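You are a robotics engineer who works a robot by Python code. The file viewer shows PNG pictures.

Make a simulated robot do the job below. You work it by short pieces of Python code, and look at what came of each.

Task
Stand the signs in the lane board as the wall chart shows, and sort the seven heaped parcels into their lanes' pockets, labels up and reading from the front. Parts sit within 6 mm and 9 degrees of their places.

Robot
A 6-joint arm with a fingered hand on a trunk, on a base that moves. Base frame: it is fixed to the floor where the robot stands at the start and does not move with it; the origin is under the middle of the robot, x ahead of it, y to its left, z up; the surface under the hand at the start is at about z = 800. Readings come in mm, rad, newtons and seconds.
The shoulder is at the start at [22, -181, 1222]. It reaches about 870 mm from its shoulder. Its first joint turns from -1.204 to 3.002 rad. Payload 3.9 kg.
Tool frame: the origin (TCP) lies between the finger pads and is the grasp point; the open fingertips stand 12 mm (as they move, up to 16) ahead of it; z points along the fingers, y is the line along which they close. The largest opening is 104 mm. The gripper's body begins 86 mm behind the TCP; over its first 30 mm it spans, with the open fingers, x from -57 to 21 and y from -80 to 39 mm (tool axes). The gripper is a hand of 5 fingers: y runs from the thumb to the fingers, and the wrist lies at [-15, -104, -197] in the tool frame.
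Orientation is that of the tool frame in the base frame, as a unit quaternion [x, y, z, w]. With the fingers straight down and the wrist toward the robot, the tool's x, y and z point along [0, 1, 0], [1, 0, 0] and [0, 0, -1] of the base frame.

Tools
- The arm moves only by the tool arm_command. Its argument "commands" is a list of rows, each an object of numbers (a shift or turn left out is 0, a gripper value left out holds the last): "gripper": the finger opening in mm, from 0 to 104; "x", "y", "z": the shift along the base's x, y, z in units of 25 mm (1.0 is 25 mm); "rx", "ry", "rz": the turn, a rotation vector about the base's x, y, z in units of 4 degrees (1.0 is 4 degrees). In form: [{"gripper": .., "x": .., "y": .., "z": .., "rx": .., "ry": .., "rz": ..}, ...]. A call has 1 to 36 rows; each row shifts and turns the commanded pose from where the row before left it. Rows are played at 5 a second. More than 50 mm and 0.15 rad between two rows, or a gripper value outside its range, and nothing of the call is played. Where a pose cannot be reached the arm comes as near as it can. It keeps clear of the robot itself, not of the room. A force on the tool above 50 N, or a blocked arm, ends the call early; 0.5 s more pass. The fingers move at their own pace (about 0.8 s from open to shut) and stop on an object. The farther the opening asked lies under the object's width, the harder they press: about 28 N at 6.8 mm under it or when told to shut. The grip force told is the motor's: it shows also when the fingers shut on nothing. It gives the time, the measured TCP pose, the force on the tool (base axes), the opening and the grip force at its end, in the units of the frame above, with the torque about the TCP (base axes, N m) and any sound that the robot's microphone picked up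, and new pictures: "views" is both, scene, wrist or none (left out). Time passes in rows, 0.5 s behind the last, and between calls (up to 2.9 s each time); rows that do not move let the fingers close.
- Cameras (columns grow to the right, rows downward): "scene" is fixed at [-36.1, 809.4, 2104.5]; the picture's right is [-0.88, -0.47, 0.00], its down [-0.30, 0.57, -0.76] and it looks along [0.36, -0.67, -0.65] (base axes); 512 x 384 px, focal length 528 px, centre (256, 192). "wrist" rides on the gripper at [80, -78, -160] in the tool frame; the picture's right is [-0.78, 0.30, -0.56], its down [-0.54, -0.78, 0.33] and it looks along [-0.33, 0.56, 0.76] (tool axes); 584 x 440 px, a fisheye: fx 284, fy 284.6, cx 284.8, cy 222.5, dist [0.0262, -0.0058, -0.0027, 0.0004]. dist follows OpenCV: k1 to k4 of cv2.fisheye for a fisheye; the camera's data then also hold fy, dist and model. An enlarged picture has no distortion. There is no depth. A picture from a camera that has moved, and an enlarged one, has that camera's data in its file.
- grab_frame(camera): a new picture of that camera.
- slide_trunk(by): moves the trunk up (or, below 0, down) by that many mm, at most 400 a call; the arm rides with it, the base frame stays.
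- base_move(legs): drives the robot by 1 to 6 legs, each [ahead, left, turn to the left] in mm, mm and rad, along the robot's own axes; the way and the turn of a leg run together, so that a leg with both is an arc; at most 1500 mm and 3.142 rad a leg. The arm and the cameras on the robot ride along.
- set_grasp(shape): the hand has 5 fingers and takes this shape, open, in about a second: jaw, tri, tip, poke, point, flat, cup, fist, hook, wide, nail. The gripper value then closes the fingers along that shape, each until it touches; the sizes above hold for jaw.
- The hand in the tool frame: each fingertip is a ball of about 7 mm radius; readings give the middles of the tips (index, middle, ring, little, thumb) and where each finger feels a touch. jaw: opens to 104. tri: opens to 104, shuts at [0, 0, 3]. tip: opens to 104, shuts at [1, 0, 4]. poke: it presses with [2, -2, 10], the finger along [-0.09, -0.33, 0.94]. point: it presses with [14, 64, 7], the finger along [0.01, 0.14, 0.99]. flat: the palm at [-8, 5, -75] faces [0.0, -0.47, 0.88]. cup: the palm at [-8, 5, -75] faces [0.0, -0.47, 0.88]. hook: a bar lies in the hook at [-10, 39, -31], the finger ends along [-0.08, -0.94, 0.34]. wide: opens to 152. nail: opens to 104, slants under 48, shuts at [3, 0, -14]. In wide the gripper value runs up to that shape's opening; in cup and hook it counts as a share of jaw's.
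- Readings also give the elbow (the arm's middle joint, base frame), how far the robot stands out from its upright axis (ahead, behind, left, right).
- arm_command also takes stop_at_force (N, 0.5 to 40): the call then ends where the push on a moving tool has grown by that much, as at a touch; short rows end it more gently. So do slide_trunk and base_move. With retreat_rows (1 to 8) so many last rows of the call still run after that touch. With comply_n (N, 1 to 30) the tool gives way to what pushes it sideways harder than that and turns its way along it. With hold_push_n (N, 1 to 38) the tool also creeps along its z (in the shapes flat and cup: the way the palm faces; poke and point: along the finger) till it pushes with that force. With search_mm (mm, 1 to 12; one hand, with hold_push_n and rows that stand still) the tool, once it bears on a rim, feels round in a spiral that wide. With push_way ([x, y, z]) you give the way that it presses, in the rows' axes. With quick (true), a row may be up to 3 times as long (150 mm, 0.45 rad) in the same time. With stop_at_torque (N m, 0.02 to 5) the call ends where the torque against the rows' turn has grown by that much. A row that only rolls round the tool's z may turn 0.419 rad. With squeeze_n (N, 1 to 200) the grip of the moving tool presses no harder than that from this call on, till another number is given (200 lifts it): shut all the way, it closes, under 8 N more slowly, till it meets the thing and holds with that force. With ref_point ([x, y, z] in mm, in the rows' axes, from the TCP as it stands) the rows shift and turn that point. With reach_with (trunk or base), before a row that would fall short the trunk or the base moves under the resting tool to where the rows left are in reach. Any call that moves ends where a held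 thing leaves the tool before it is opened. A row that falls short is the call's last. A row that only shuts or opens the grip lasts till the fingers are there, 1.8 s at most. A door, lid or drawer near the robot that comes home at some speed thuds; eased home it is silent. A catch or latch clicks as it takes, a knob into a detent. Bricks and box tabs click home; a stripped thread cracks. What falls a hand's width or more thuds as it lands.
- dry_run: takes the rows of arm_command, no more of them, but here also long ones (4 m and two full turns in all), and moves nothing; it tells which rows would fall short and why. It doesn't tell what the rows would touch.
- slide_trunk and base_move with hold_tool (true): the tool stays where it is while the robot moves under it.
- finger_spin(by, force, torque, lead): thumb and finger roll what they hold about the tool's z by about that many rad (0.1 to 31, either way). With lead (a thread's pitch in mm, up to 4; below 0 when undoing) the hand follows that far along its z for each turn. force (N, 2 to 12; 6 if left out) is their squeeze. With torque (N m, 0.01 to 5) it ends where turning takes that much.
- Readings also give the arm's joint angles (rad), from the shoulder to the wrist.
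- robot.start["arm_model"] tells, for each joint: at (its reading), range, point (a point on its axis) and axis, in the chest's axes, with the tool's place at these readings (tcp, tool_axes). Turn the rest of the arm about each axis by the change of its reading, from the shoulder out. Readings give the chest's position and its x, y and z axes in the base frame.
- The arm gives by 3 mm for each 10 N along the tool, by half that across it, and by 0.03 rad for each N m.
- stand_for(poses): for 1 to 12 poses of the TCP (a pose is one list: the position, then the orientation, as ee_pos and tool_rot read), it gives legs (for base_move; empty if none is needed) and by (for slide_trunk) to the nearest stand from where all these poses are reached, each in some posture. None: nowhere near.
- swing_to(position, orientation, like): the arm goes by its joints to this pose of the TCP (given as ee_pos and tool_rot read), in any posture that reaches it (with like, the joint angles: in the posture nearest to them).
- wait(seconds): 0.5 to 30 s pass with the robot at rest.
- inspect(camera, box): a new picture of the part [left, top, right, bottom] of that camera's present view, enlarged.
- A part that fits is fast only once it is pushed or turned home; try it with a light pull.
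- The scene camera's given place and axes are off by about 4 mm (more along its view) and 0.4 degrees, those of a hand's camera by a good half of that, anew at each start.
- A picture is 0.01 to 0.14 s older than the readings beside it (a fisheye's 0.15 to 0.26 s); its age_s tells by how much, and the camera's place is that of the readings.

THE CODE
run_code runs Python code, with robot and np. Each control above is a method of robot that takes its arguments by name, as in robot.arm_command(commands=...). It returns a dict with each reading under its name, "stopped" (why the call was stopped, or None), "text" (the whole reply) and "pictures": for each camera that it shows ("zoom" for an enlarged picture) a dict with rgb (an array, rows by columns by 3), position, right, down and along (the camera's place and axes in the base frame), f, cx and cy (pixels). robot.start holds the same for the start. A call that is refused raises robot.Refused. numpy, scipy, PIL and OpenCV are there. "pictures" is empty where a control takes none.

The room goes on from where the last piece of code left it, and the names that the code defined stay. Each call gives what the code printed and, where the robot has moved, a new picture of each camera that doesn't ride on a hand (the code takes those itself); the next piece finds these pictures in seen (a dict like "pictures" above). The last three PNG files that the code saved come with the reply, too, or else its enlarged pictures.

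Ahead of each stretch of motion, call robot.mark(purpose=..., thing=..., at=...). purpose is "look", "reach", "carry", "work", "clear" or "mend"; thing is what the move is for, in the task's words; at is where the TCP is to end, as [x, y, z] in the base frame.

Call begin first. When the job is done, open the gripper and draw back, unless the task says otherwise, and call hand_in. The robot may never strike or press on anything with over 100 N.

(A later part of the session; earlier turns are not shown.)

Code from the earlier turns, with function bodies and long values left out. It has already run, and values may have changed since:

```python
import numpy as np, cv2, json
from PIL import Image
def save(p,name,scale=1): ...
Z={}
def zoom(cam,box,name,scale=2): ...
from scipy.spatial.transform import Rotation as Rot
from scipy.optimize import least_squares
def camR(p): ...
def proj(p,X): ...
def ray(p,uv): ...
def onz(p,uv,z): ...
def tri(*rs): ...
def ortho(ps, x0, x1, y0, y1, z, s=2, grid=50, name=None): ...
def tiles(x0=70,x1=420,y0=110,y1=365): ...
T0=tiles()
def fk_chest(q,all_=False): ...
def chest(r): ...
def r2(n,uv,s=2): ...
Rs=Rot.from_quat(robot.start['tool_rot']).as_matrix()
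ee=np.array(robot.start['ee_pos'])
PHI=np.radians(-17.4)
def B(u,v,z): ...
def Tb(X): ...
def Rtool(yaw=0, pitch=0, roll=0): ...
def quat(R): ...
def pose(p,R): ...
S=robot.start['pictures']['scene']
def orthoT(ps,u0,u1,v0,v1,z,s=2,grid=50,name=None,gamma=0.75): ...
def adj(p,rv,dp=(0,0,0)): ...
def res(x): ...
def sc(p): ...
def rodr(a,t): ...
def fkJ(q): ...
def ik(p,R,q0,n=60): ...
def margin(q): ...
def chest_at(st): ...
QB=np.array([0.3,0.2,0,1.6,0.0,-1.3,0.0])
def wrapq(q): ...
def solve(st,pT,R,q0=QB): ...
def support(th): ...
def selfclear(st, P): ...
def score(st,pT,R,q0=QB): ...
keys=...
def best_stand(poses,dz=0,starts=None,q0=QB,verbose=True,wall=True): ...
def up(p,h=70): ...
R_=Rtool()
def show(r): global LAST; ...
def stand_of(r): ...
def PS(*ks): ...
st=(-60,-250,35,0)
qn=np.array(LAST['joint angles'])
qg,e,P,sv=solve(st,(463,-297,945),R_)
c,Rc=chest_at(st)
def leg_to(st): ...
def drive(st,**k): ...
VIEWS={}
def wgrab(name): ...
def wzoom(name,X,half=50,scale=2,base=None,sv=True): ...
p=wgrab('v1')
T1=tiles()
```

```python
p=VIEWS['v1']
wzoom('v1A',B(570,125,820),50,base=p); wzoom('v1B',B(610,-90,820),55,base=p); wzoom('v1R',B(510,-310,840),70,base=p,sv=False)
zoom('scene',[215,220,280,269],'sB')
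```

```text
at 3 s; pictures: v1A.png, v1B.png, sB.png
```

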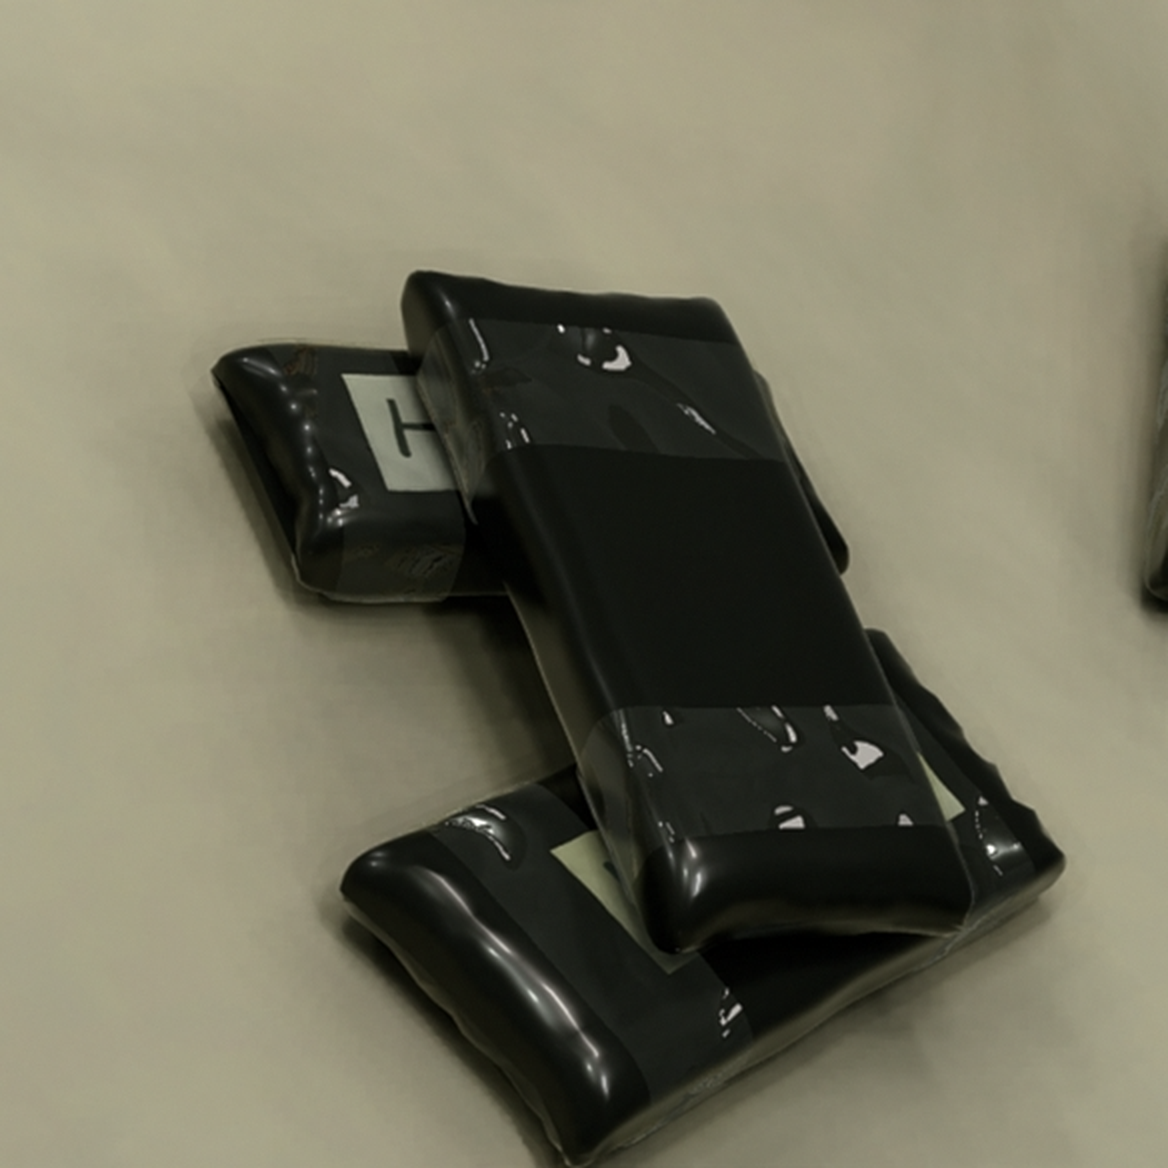

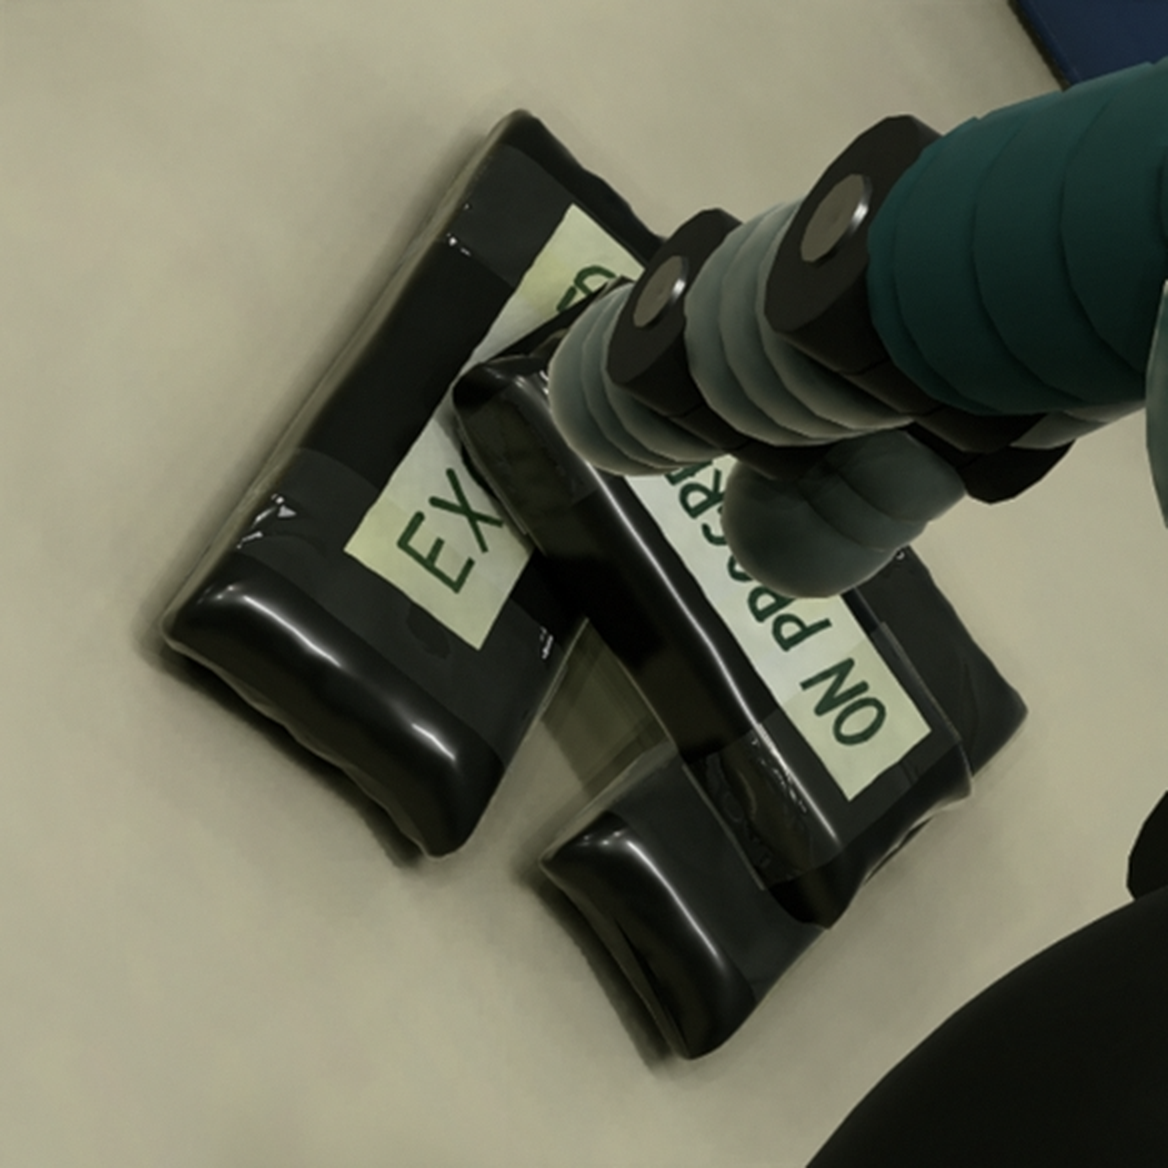

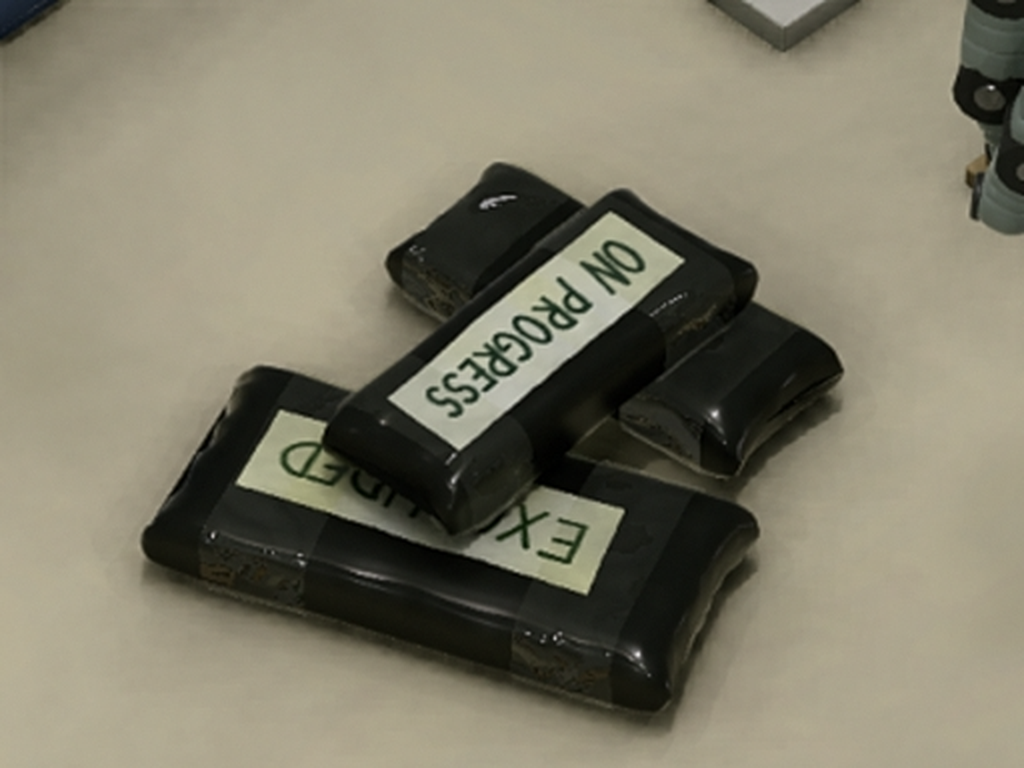

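```python
def szoom(name,X,half=32,scale=2,sv=True):
    uv=proj(sc(S),X); l=int(np.clip(uv[0]-half,0,512-2*half)); t=int(np.clip(uv[1]-half*.75,0,384-1.5*half))
    q=robot.inspect(camera='scene',box=[l,t,l+2*half,int(t+1.5*half)])['pictures']['zoom']; Z[name]=q
    if sv: save(q,name+'.png',scale)
    return q
lone=dict(L1=(920,130),L2=(735,170),L3=(1035,0),L4=(985,-305),L5=(985,-595),L6=(555,-475),L7=(565,-625),EX=(605,-58),OP=(628,-107),AT=(580,122))
ims=[]
for k,(u,v) in lone.items():
    ps=[sc(t) for t in T0]
    o=orthoT(ps,u-85,u+85,v-85,v+85,812 if k not in('OP','AT') else 830,s=2.4,grid=0,gamma=.6); cv2.putText(o,k,(5,20),0,.7,(255,255,0),2); ims.append(o)
ims+= [np.zeros_like(ims[0])]*2
Image.fromarray(np.vstack([np.hstack(ims[i:i+4]) for i in (0,4,8)])).save('lone.png')
wzoom('v1L1',B(920,130,815),35,base=p); wzoom('v1L2',B(735,170,815),35,base=p)
```

```text
at 3 s; pictures: lone.png, v1L1.png, v1L2.png
```

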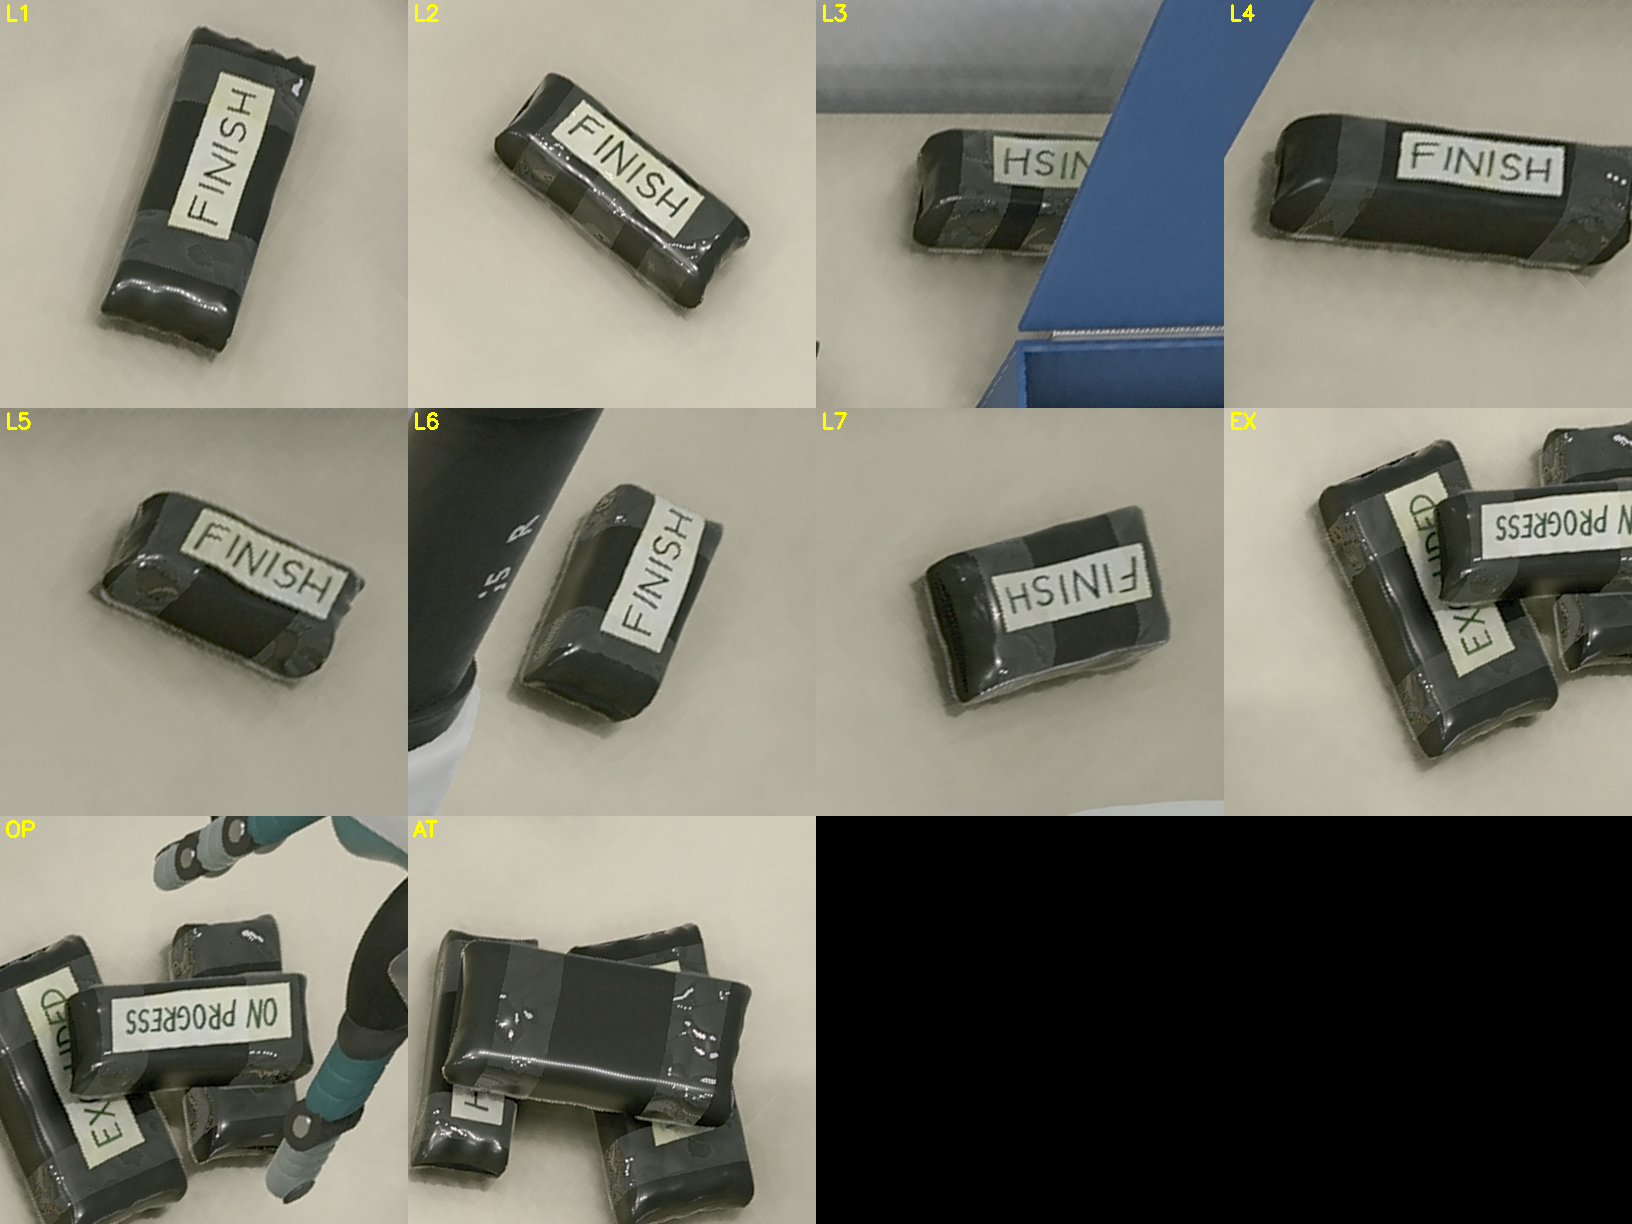

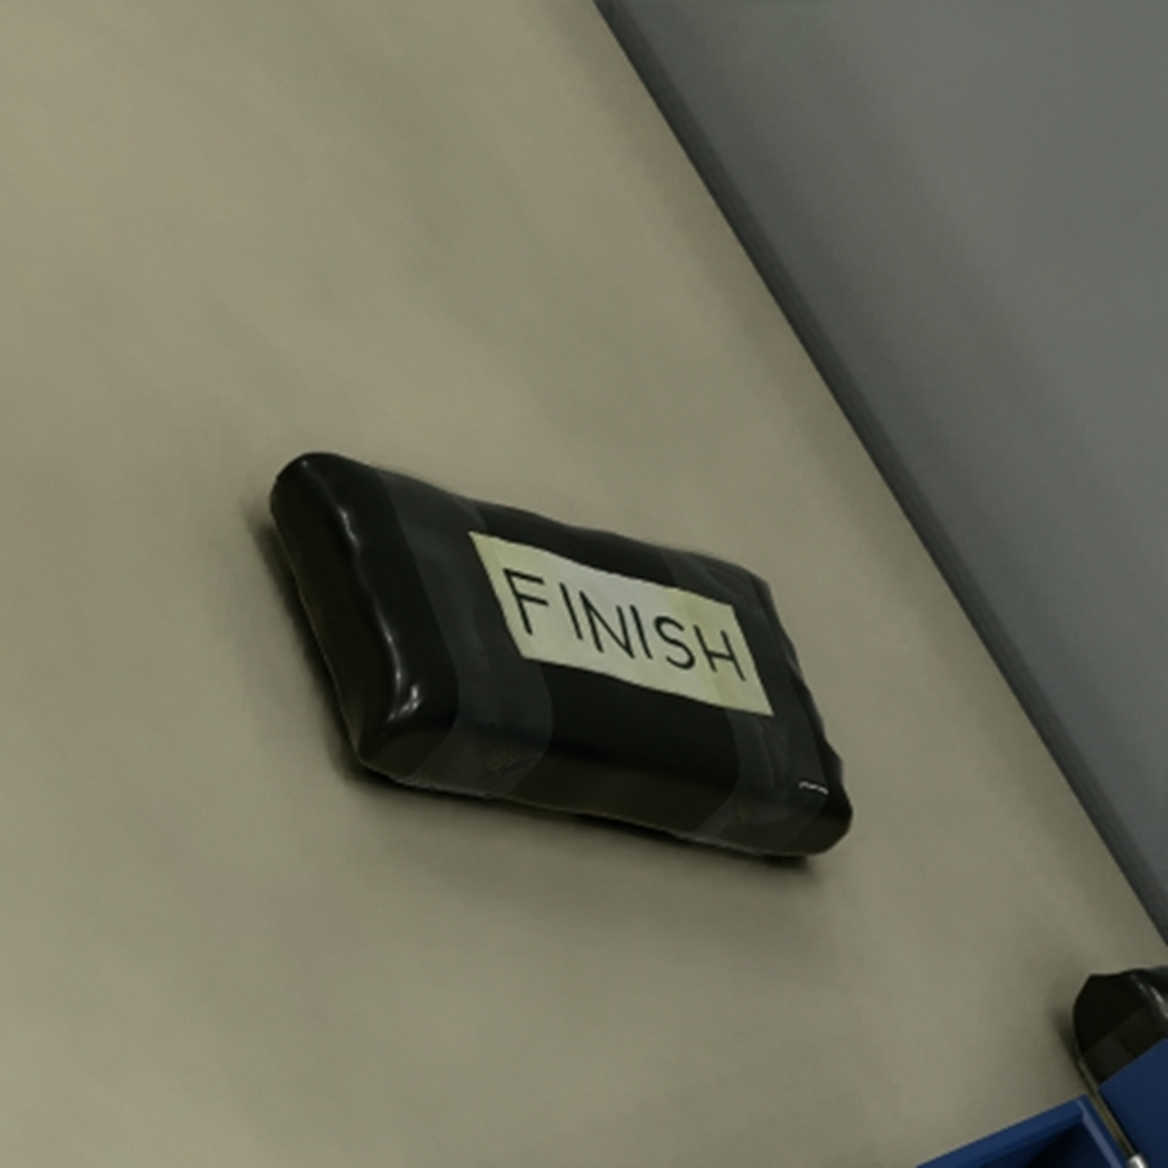

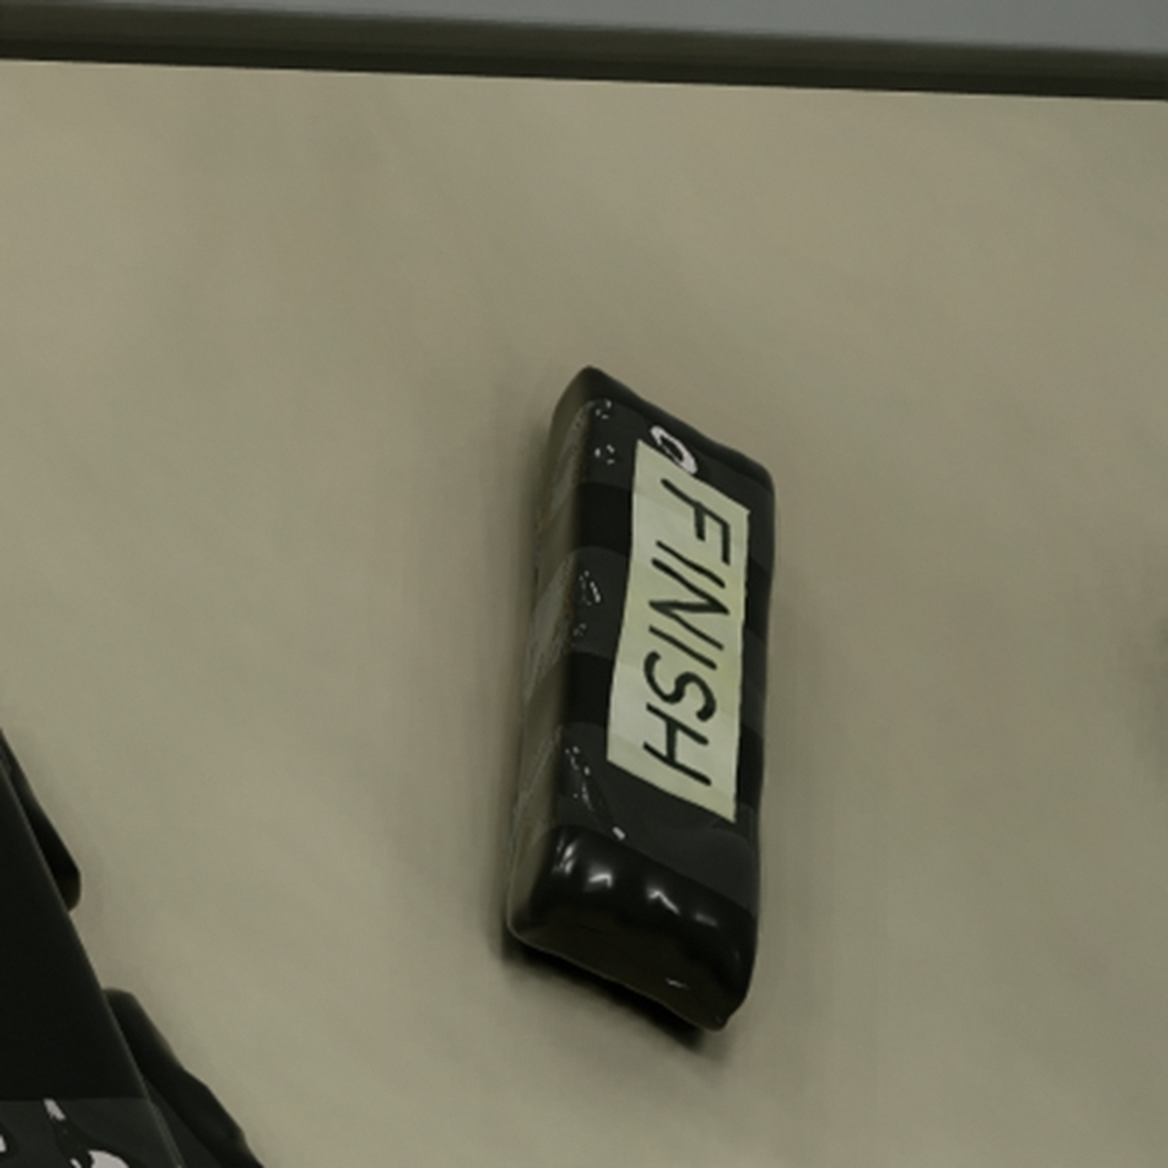

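```python
zoom('scene',[0,230,205,384],'j')
zoom('scene',[190,230,395,384],'k')
zoom('scene',[130,140,250,230],'l')
```

```text
at 3 s; pictures: j.png, k.png, l.png
```

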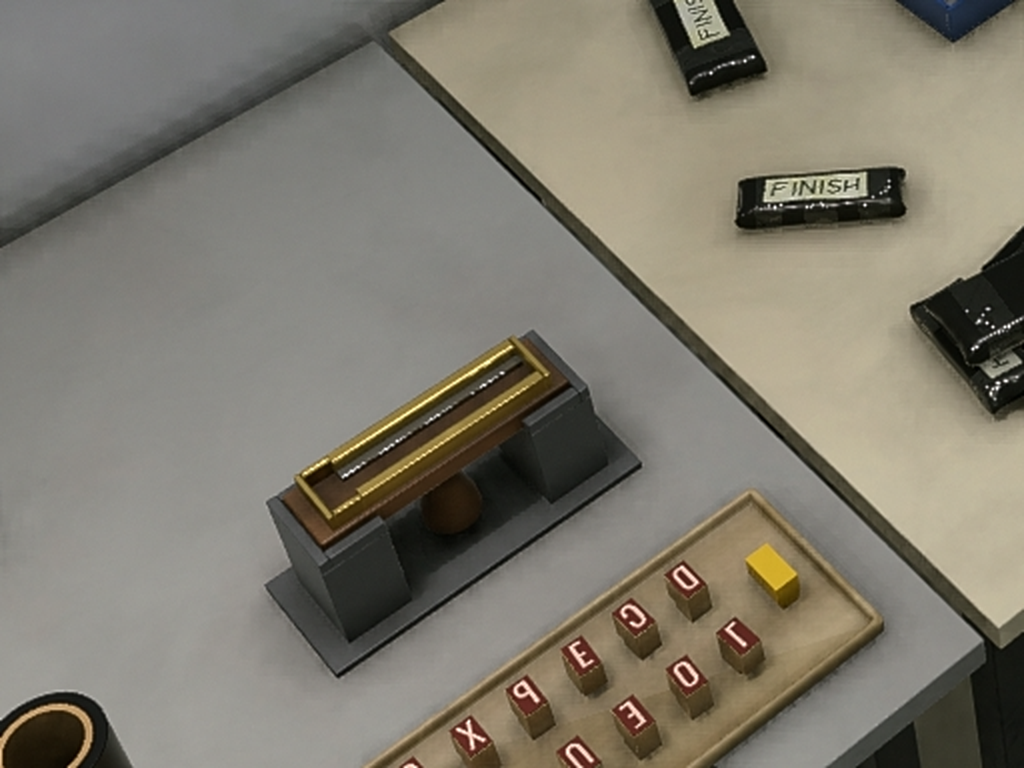

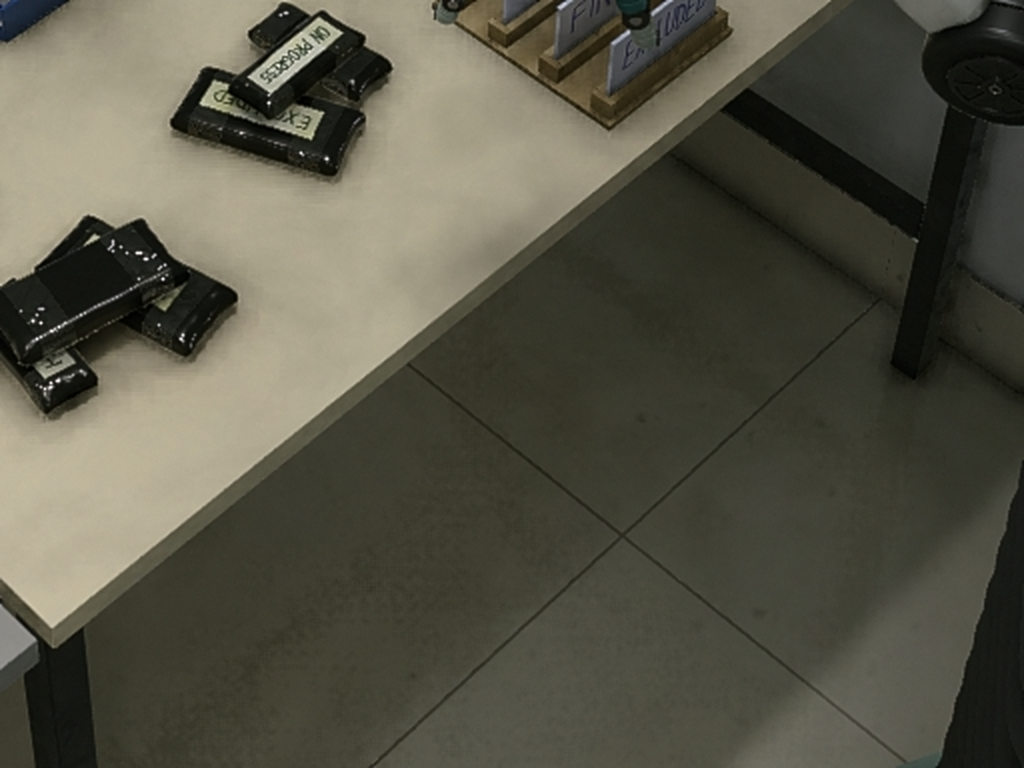

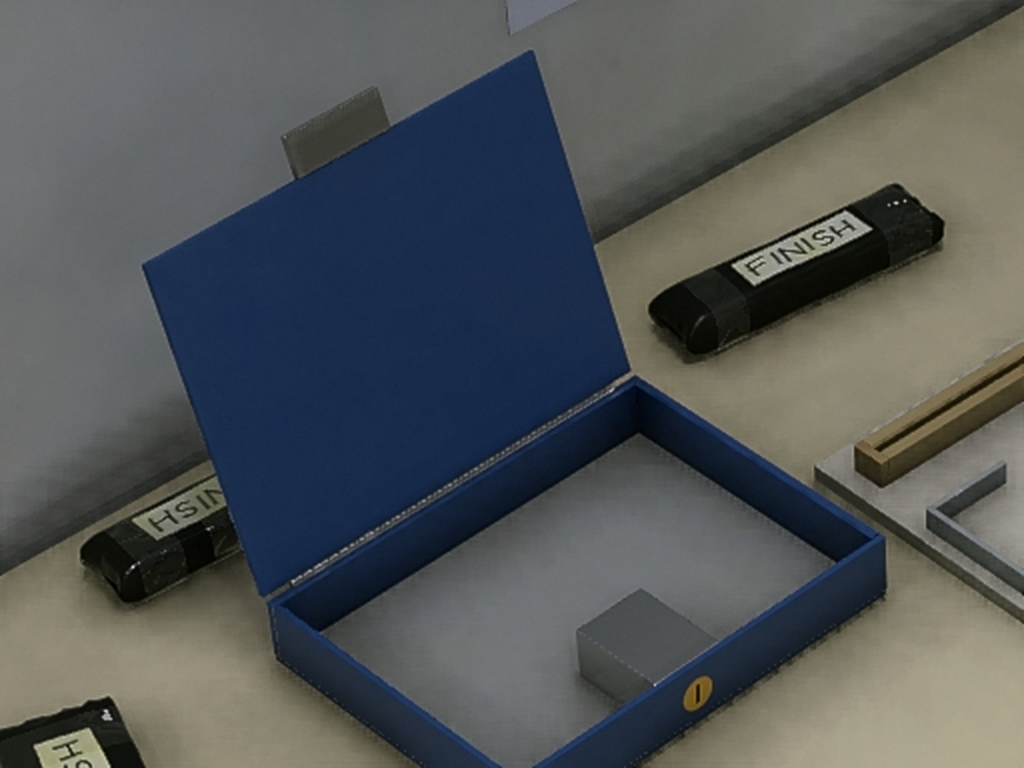

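```python
def cur_solve(pT,R,q0=None):
    c,Rc=chest(LAST); q0=np.array(LAST['joint angles']) if q0 is None else q0
    q,e=ik(Rc.T@(B(*pT)-c),Rc.T@R,q0); _,_,J,P=fkJ(q); return q,e,Tb(P@Rc.T+c),np.linalg.svd(J)[1][-1]
q,e,P,sv=cur_solve((463,-297,945),R_,QB); print(q,e,sv,margin(q),P.round(0))
try:
    r=show(robot.swing_to(position=[float(x) for x in B(463,-297,945)],orientation=quat(R_),like=[float(x) for x in q])); print(r['text'])
except robot.Refused as ex: print('refused',ex)
```

```text
[ 0.24  0.29  0.    2.25 -0.05 -1.89  0.54] 0.0005153982347441098 49.51104160032642 0.1169131724477579 [[   8. -320. 1222.]
 [  44. -380. 1222.]
 [ 171. -414.  917.]
 [ 238. -360.  970.]
 [ 358. -312. 1142.]
 [ 392. -312. 1098.]]
t 11.3 stop: None | T [ 464.  -296.4  945. ] ZYX [ 0.3  0.1 -0.2] F [ 0.6  0.3 -0.8] M [ 0.03 -0.01  0.01] w 102.1 gf 0.0 q [ 0.24  0.3   0.    2.26 -0.04 -1.9   0.55]
t: 11.3
ee_pos: [354.1, -421.6, 945.0]
tool_rot: [0.804, 0.594, -0.002, 0.0]
wrist_force: [0.7, 0.1, -0.8]
moment: [0.02, -0.02, 0.01]
width: 102.1
finger_force: 0.0
shape: tri
fingertips: [[8.9, 57.8, 3.0], [-9.5, 59.4, 4.5], [-24.0, -8.4, -55.7], [-36.8, -7.6, -61.5], [0.4, -59.7, 1.6]]
joint angles: [0.237, 0.302, 0.0, 2.258, -0.038, -1.899, 0.545]
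elbow: [41.5, -444.8, 919.4]
trunk travel left (down, up): [-327.0, 130.0]
robot x, y, heading: [-135.9, -205.7, 0.243]
stands out: [487.0, 326.0, 295.0, 397.0]
chest position: [-150.7, -207.4, 1222.8]
chest axes: [[0.9696, 0.2401, -0.0466], [-0.2402, 0.9707, 0.0027], [0.0459, 0.0086, 0.9989]]
at 11 s; pictures: scene
```

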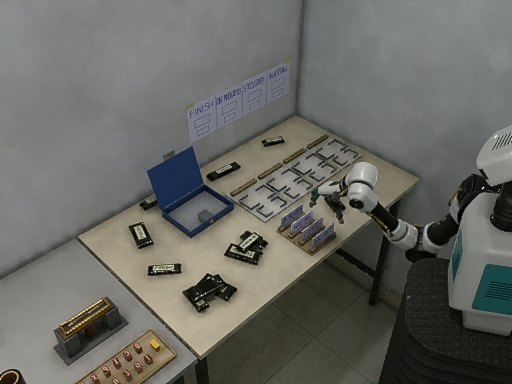

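```python
p=wgrab('v2'); save(p,'w.png',2)
T2=tiles()
wzoom('v2R',B(500,-270,845),85,base=p)
szoom('s2R',B(530,-297,835),43)
```

```text
at 11 s; pictures: w.png, v2R.png, s2R.png
```

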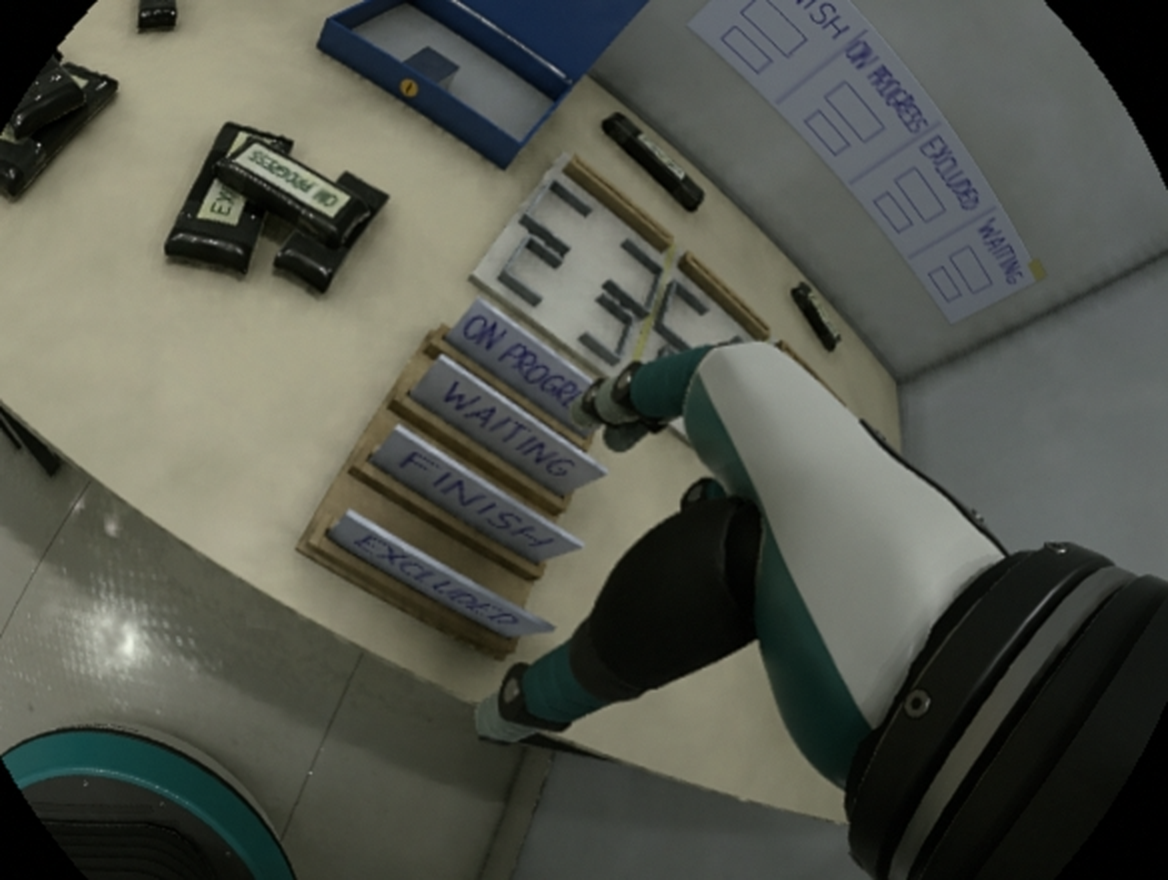

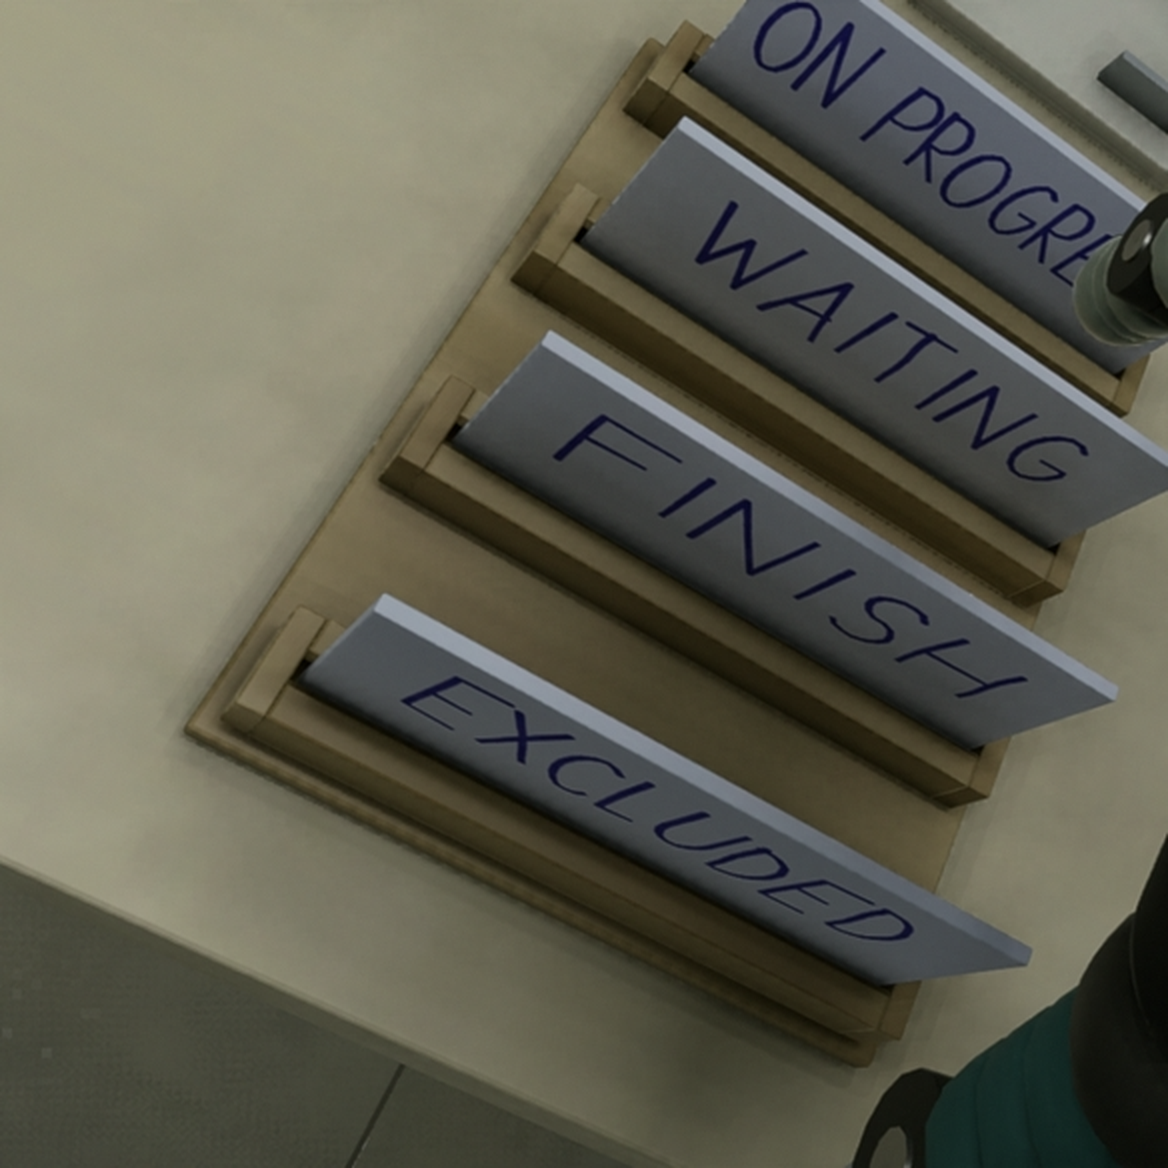

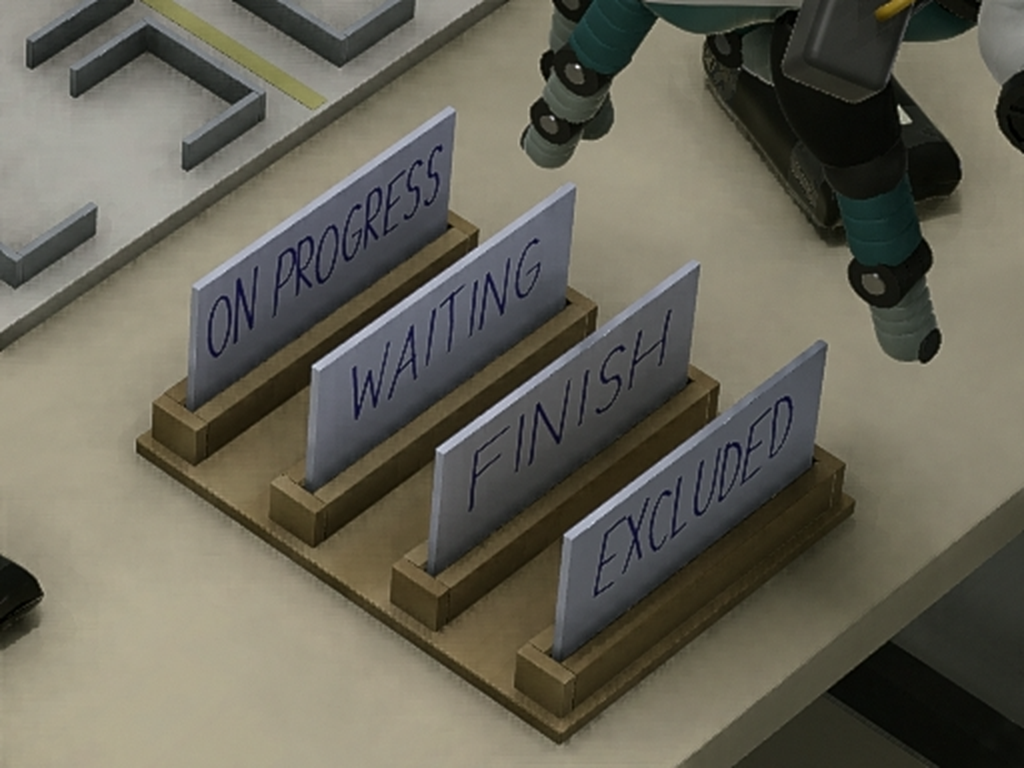

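```python
OBS={}
def ob(view,**pts):
    for k,uv in pts.items(): OBS.setdefault(k,{})[view]=np.array(uv,float)/2
ob('v2R',Wl=(680,126),Fl=(543,343),El=(374,608),Fr=(1114,701),Er=(1028,964),Elb=(384,594),Flb=(550,331),rFL=(186,729),bE=(222,715),bF=(399,456))
ob('s2R',Ol=(198,289),Wl=(319,372),Fl=(443,453),El=(571,539),Or=(456,111),Wr=(577,187),Fr=(700,264),Er=(827,344),Elb=(564,534),Flb=(436,448),rFL=(562,735))
ob('i',Ol=(499,307),Wl=(446,459),Fl=(381,641),El=(302,859),Or=(720,550),Wr=(685,717),Fr=(644,912),Er=(595,1145),rFL=(96,788))
del OBS['bE'],OBS['bF']
ob('b',x1=(297,374),x2=(265,432),x3=(534,515),x4=(562,449),o1=(381,364),o2=(436,405))
ob('sB',x1=(279,410),x2=(236,484),x3=(587,594),x4=(623,508),o1=(388,398),o2=(459,450),o3=(684,261),o4=(609,211))
ob('h',x1=(629,396),x2=(530,350),x3=(417,760),x4=(540,799),o1=(634,496),o2=(574,580))
ob('v1B',x2=(570,205),x3=(344,549),x4=(480,648),o3=(851,799),o4=(930,731))
ob('a',H1=(349,610),H2=(422,572),g1=(638,447))
ob('g',H1=(320,410),H2=(383,507),g1=(598,789))
ob('v1A',H1=(342,374),H2=(389,490),g1=(552,850))
KNOWN=[('b',ee+Rs@np.array(robot.start['fingertips'][0]),(312,218),6),('b',ee+Rs@np.array(robot.start['fingertips'][4]),(750,365),6)]
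Rl=Rot.from_quat(LAST['tool_rot']).as_matrix(); el=np.array(LAST['ee_pos'])
KNOWN+=[('s2R',el+Rl@np.array(LAST['fingertips'][0]),(547,143),6),('s2R',el+Rl@np.array(LAST['fingertips'][4]),(908,335),6)]
CAL=dict(s=np.zeros(6),w=np.zeros(6),v={})
def isw(p): return p['position'][2]<1800
def vkey(p): return tuple(np.round(p['position'],0))
def cal(p,C=None):
    C=C or CAL
    if not isw(p): return adj(p,C['s'][:3]*1e-3,C['s'][3:])
    Rm=camR(p).T; d=C['v'].get(vkey(p),np.zeros(6))
    return adj(p,(Rm@C['w'][:3]+d[:3])*1e-3,Rm@C['w'][3:]+d[3:])
def BA(sr=2.0,sp=0.8,verbose=True):
    global CAL,PTS
    names=[k for k in OBS if len(OBS[k])>1]; vs=sorted({vkey(Z[v]) for k in names for v in OBS[k] if isw(Z[v])})
    X0=[tri(*[ray(cal(Z[v]),uv) for v,uv in OBS[k].items()])[0] for k in names]
    def unpack(x):
        C=dict(s=x[:6],w=x[6:12],v={k:x[12+6*i:18+6*i] for i,k in enumerate(vs)}); return C,x[12+6*len(vs):].reshape(-1,3)
    used={v for k in names for v in OBS[k]}|{k[0] for k in KNOWN}
    def f(x):
        C,X=unpack(x); cams={v:cal(Z[v],C) for v in used}; r=[]
        for k,Xk in zip(names,X):
            for v,uv in OBS[k].items(): r+=list((proj(cams[v],Xk)-uv)/0.9)
        f.n=len(r)
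        for v,Xk,uv,sg in KNOWN: r+=list((2*proj(cams[v],Xk)-uv)/sg)
        return np.r_[r,x[:3]/5,x[3:6]/4,x[6:9]/3,x[9:12]/2,np.concatenate([np.r_[d[:3]/sr,d[3:]/sp] for d in C['v'].values()])]
    x0=np.r_[CAL['s'],CAL['w'],np.concatenate([CAL['v'].get(k,np.zeros(6)) for k in vs]),np.ravel(X0)]
    s=least_squares(f,x0,loss='soft_l1'); CAL,X=unpack(s.x); PTS=dict(zip(names,X)); r=f(s.x)
    if verbose:
        print('scene',CAL['s'],'wrist',CAL['w']); [print('  ',k,d) for k,d in CAL['v'].items()]
        i=0
        for k in names:
            n=2*len(OBS[k]); print(k,Tb(PTS[k]).round(1),np.abs(r[i:i+n]).max().round(1)); i+=n
        print(r[f.n:f.n+2*len(KNOWN)])
BA()
```

```text
scene [-2.81  2.08  0.03 -1.32 -1.66 -5.1 ] wrist [-0.53 -1.03 -0.05 -0.99  0.13  0.22]
   (np.float64(276.0), np.float64(-180.0), np.float64(1163.0)) [ 1.32 -0.6  -0.97 -0.01  0.05  0.22]
   (np.float64(304.0), np.float64(-323.0), np.float64(1104.0)) [ 0.31  0.56 -0.66 -0.28 -0.05 -0.94]
   (np.float64(406.0), np.float64(-77.0), np.float64(1161.0)) [-0.89  0.66  2.38  0.2   0.15  0.31]
Wl [ 555.5 -235.1  868.6] 1.3
Fl [ 508.4 -235.   868.5] 0.4
El [ 461.3 -234.7  868.5] 0.7
Fr [ 507.7 -346.1  869.4] 0.3
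Er [ 460.9 -346.2  869.4] 0.5
Elb [ 463.4 -234.7  869.1] 0.1
Flb [ 510.5 -234.8  869.1] 0.3
rFL [ 450.8 -225.2  804.8] 1.3
Ol [ 601.2 -234.   869.7] 0.5
Or [ 600.4 -344.4  870.9] 0.0
Wr [ 554.  -345.4  870. ] 0.3
x1 [658.  -56.7 818.8] 0.3
x2 [647.9 -35.3 818.9] 0.5
x3 [573.2 -66.7 818.8] 0.6
x4 [585.2 -89.2 819.1] 1.0
o1 [629.9 -63.  838.6] 0.3
o2 [608.8 -63.5 838.1] 0.3
o3 [ 615.8 -137.   838.1] 0.9
o4 [ 637.7 -135.9  838.1] 0.1
H1 [545.6 183.9 819.6] 0.6
H2 [542.  162.9 819.1] 0.7
g1 [533.8  97.6 819.2] 0.1
[ 0.63  0.33  0.2  -0.26  0.05  0.77 -0.92  0.04]
at 11 s; pictures: none, as the robot has not moved
```

```python
wzoom('v2B',B(780,-310,810),62,base=p)
szoom('s2B1',B(790,-330,810),43)
szoom('s2B2',B(790,-660,810),43)
```

```text
at 11 s; pictures: v2B.png, s2B1.png, s2B2.png
```

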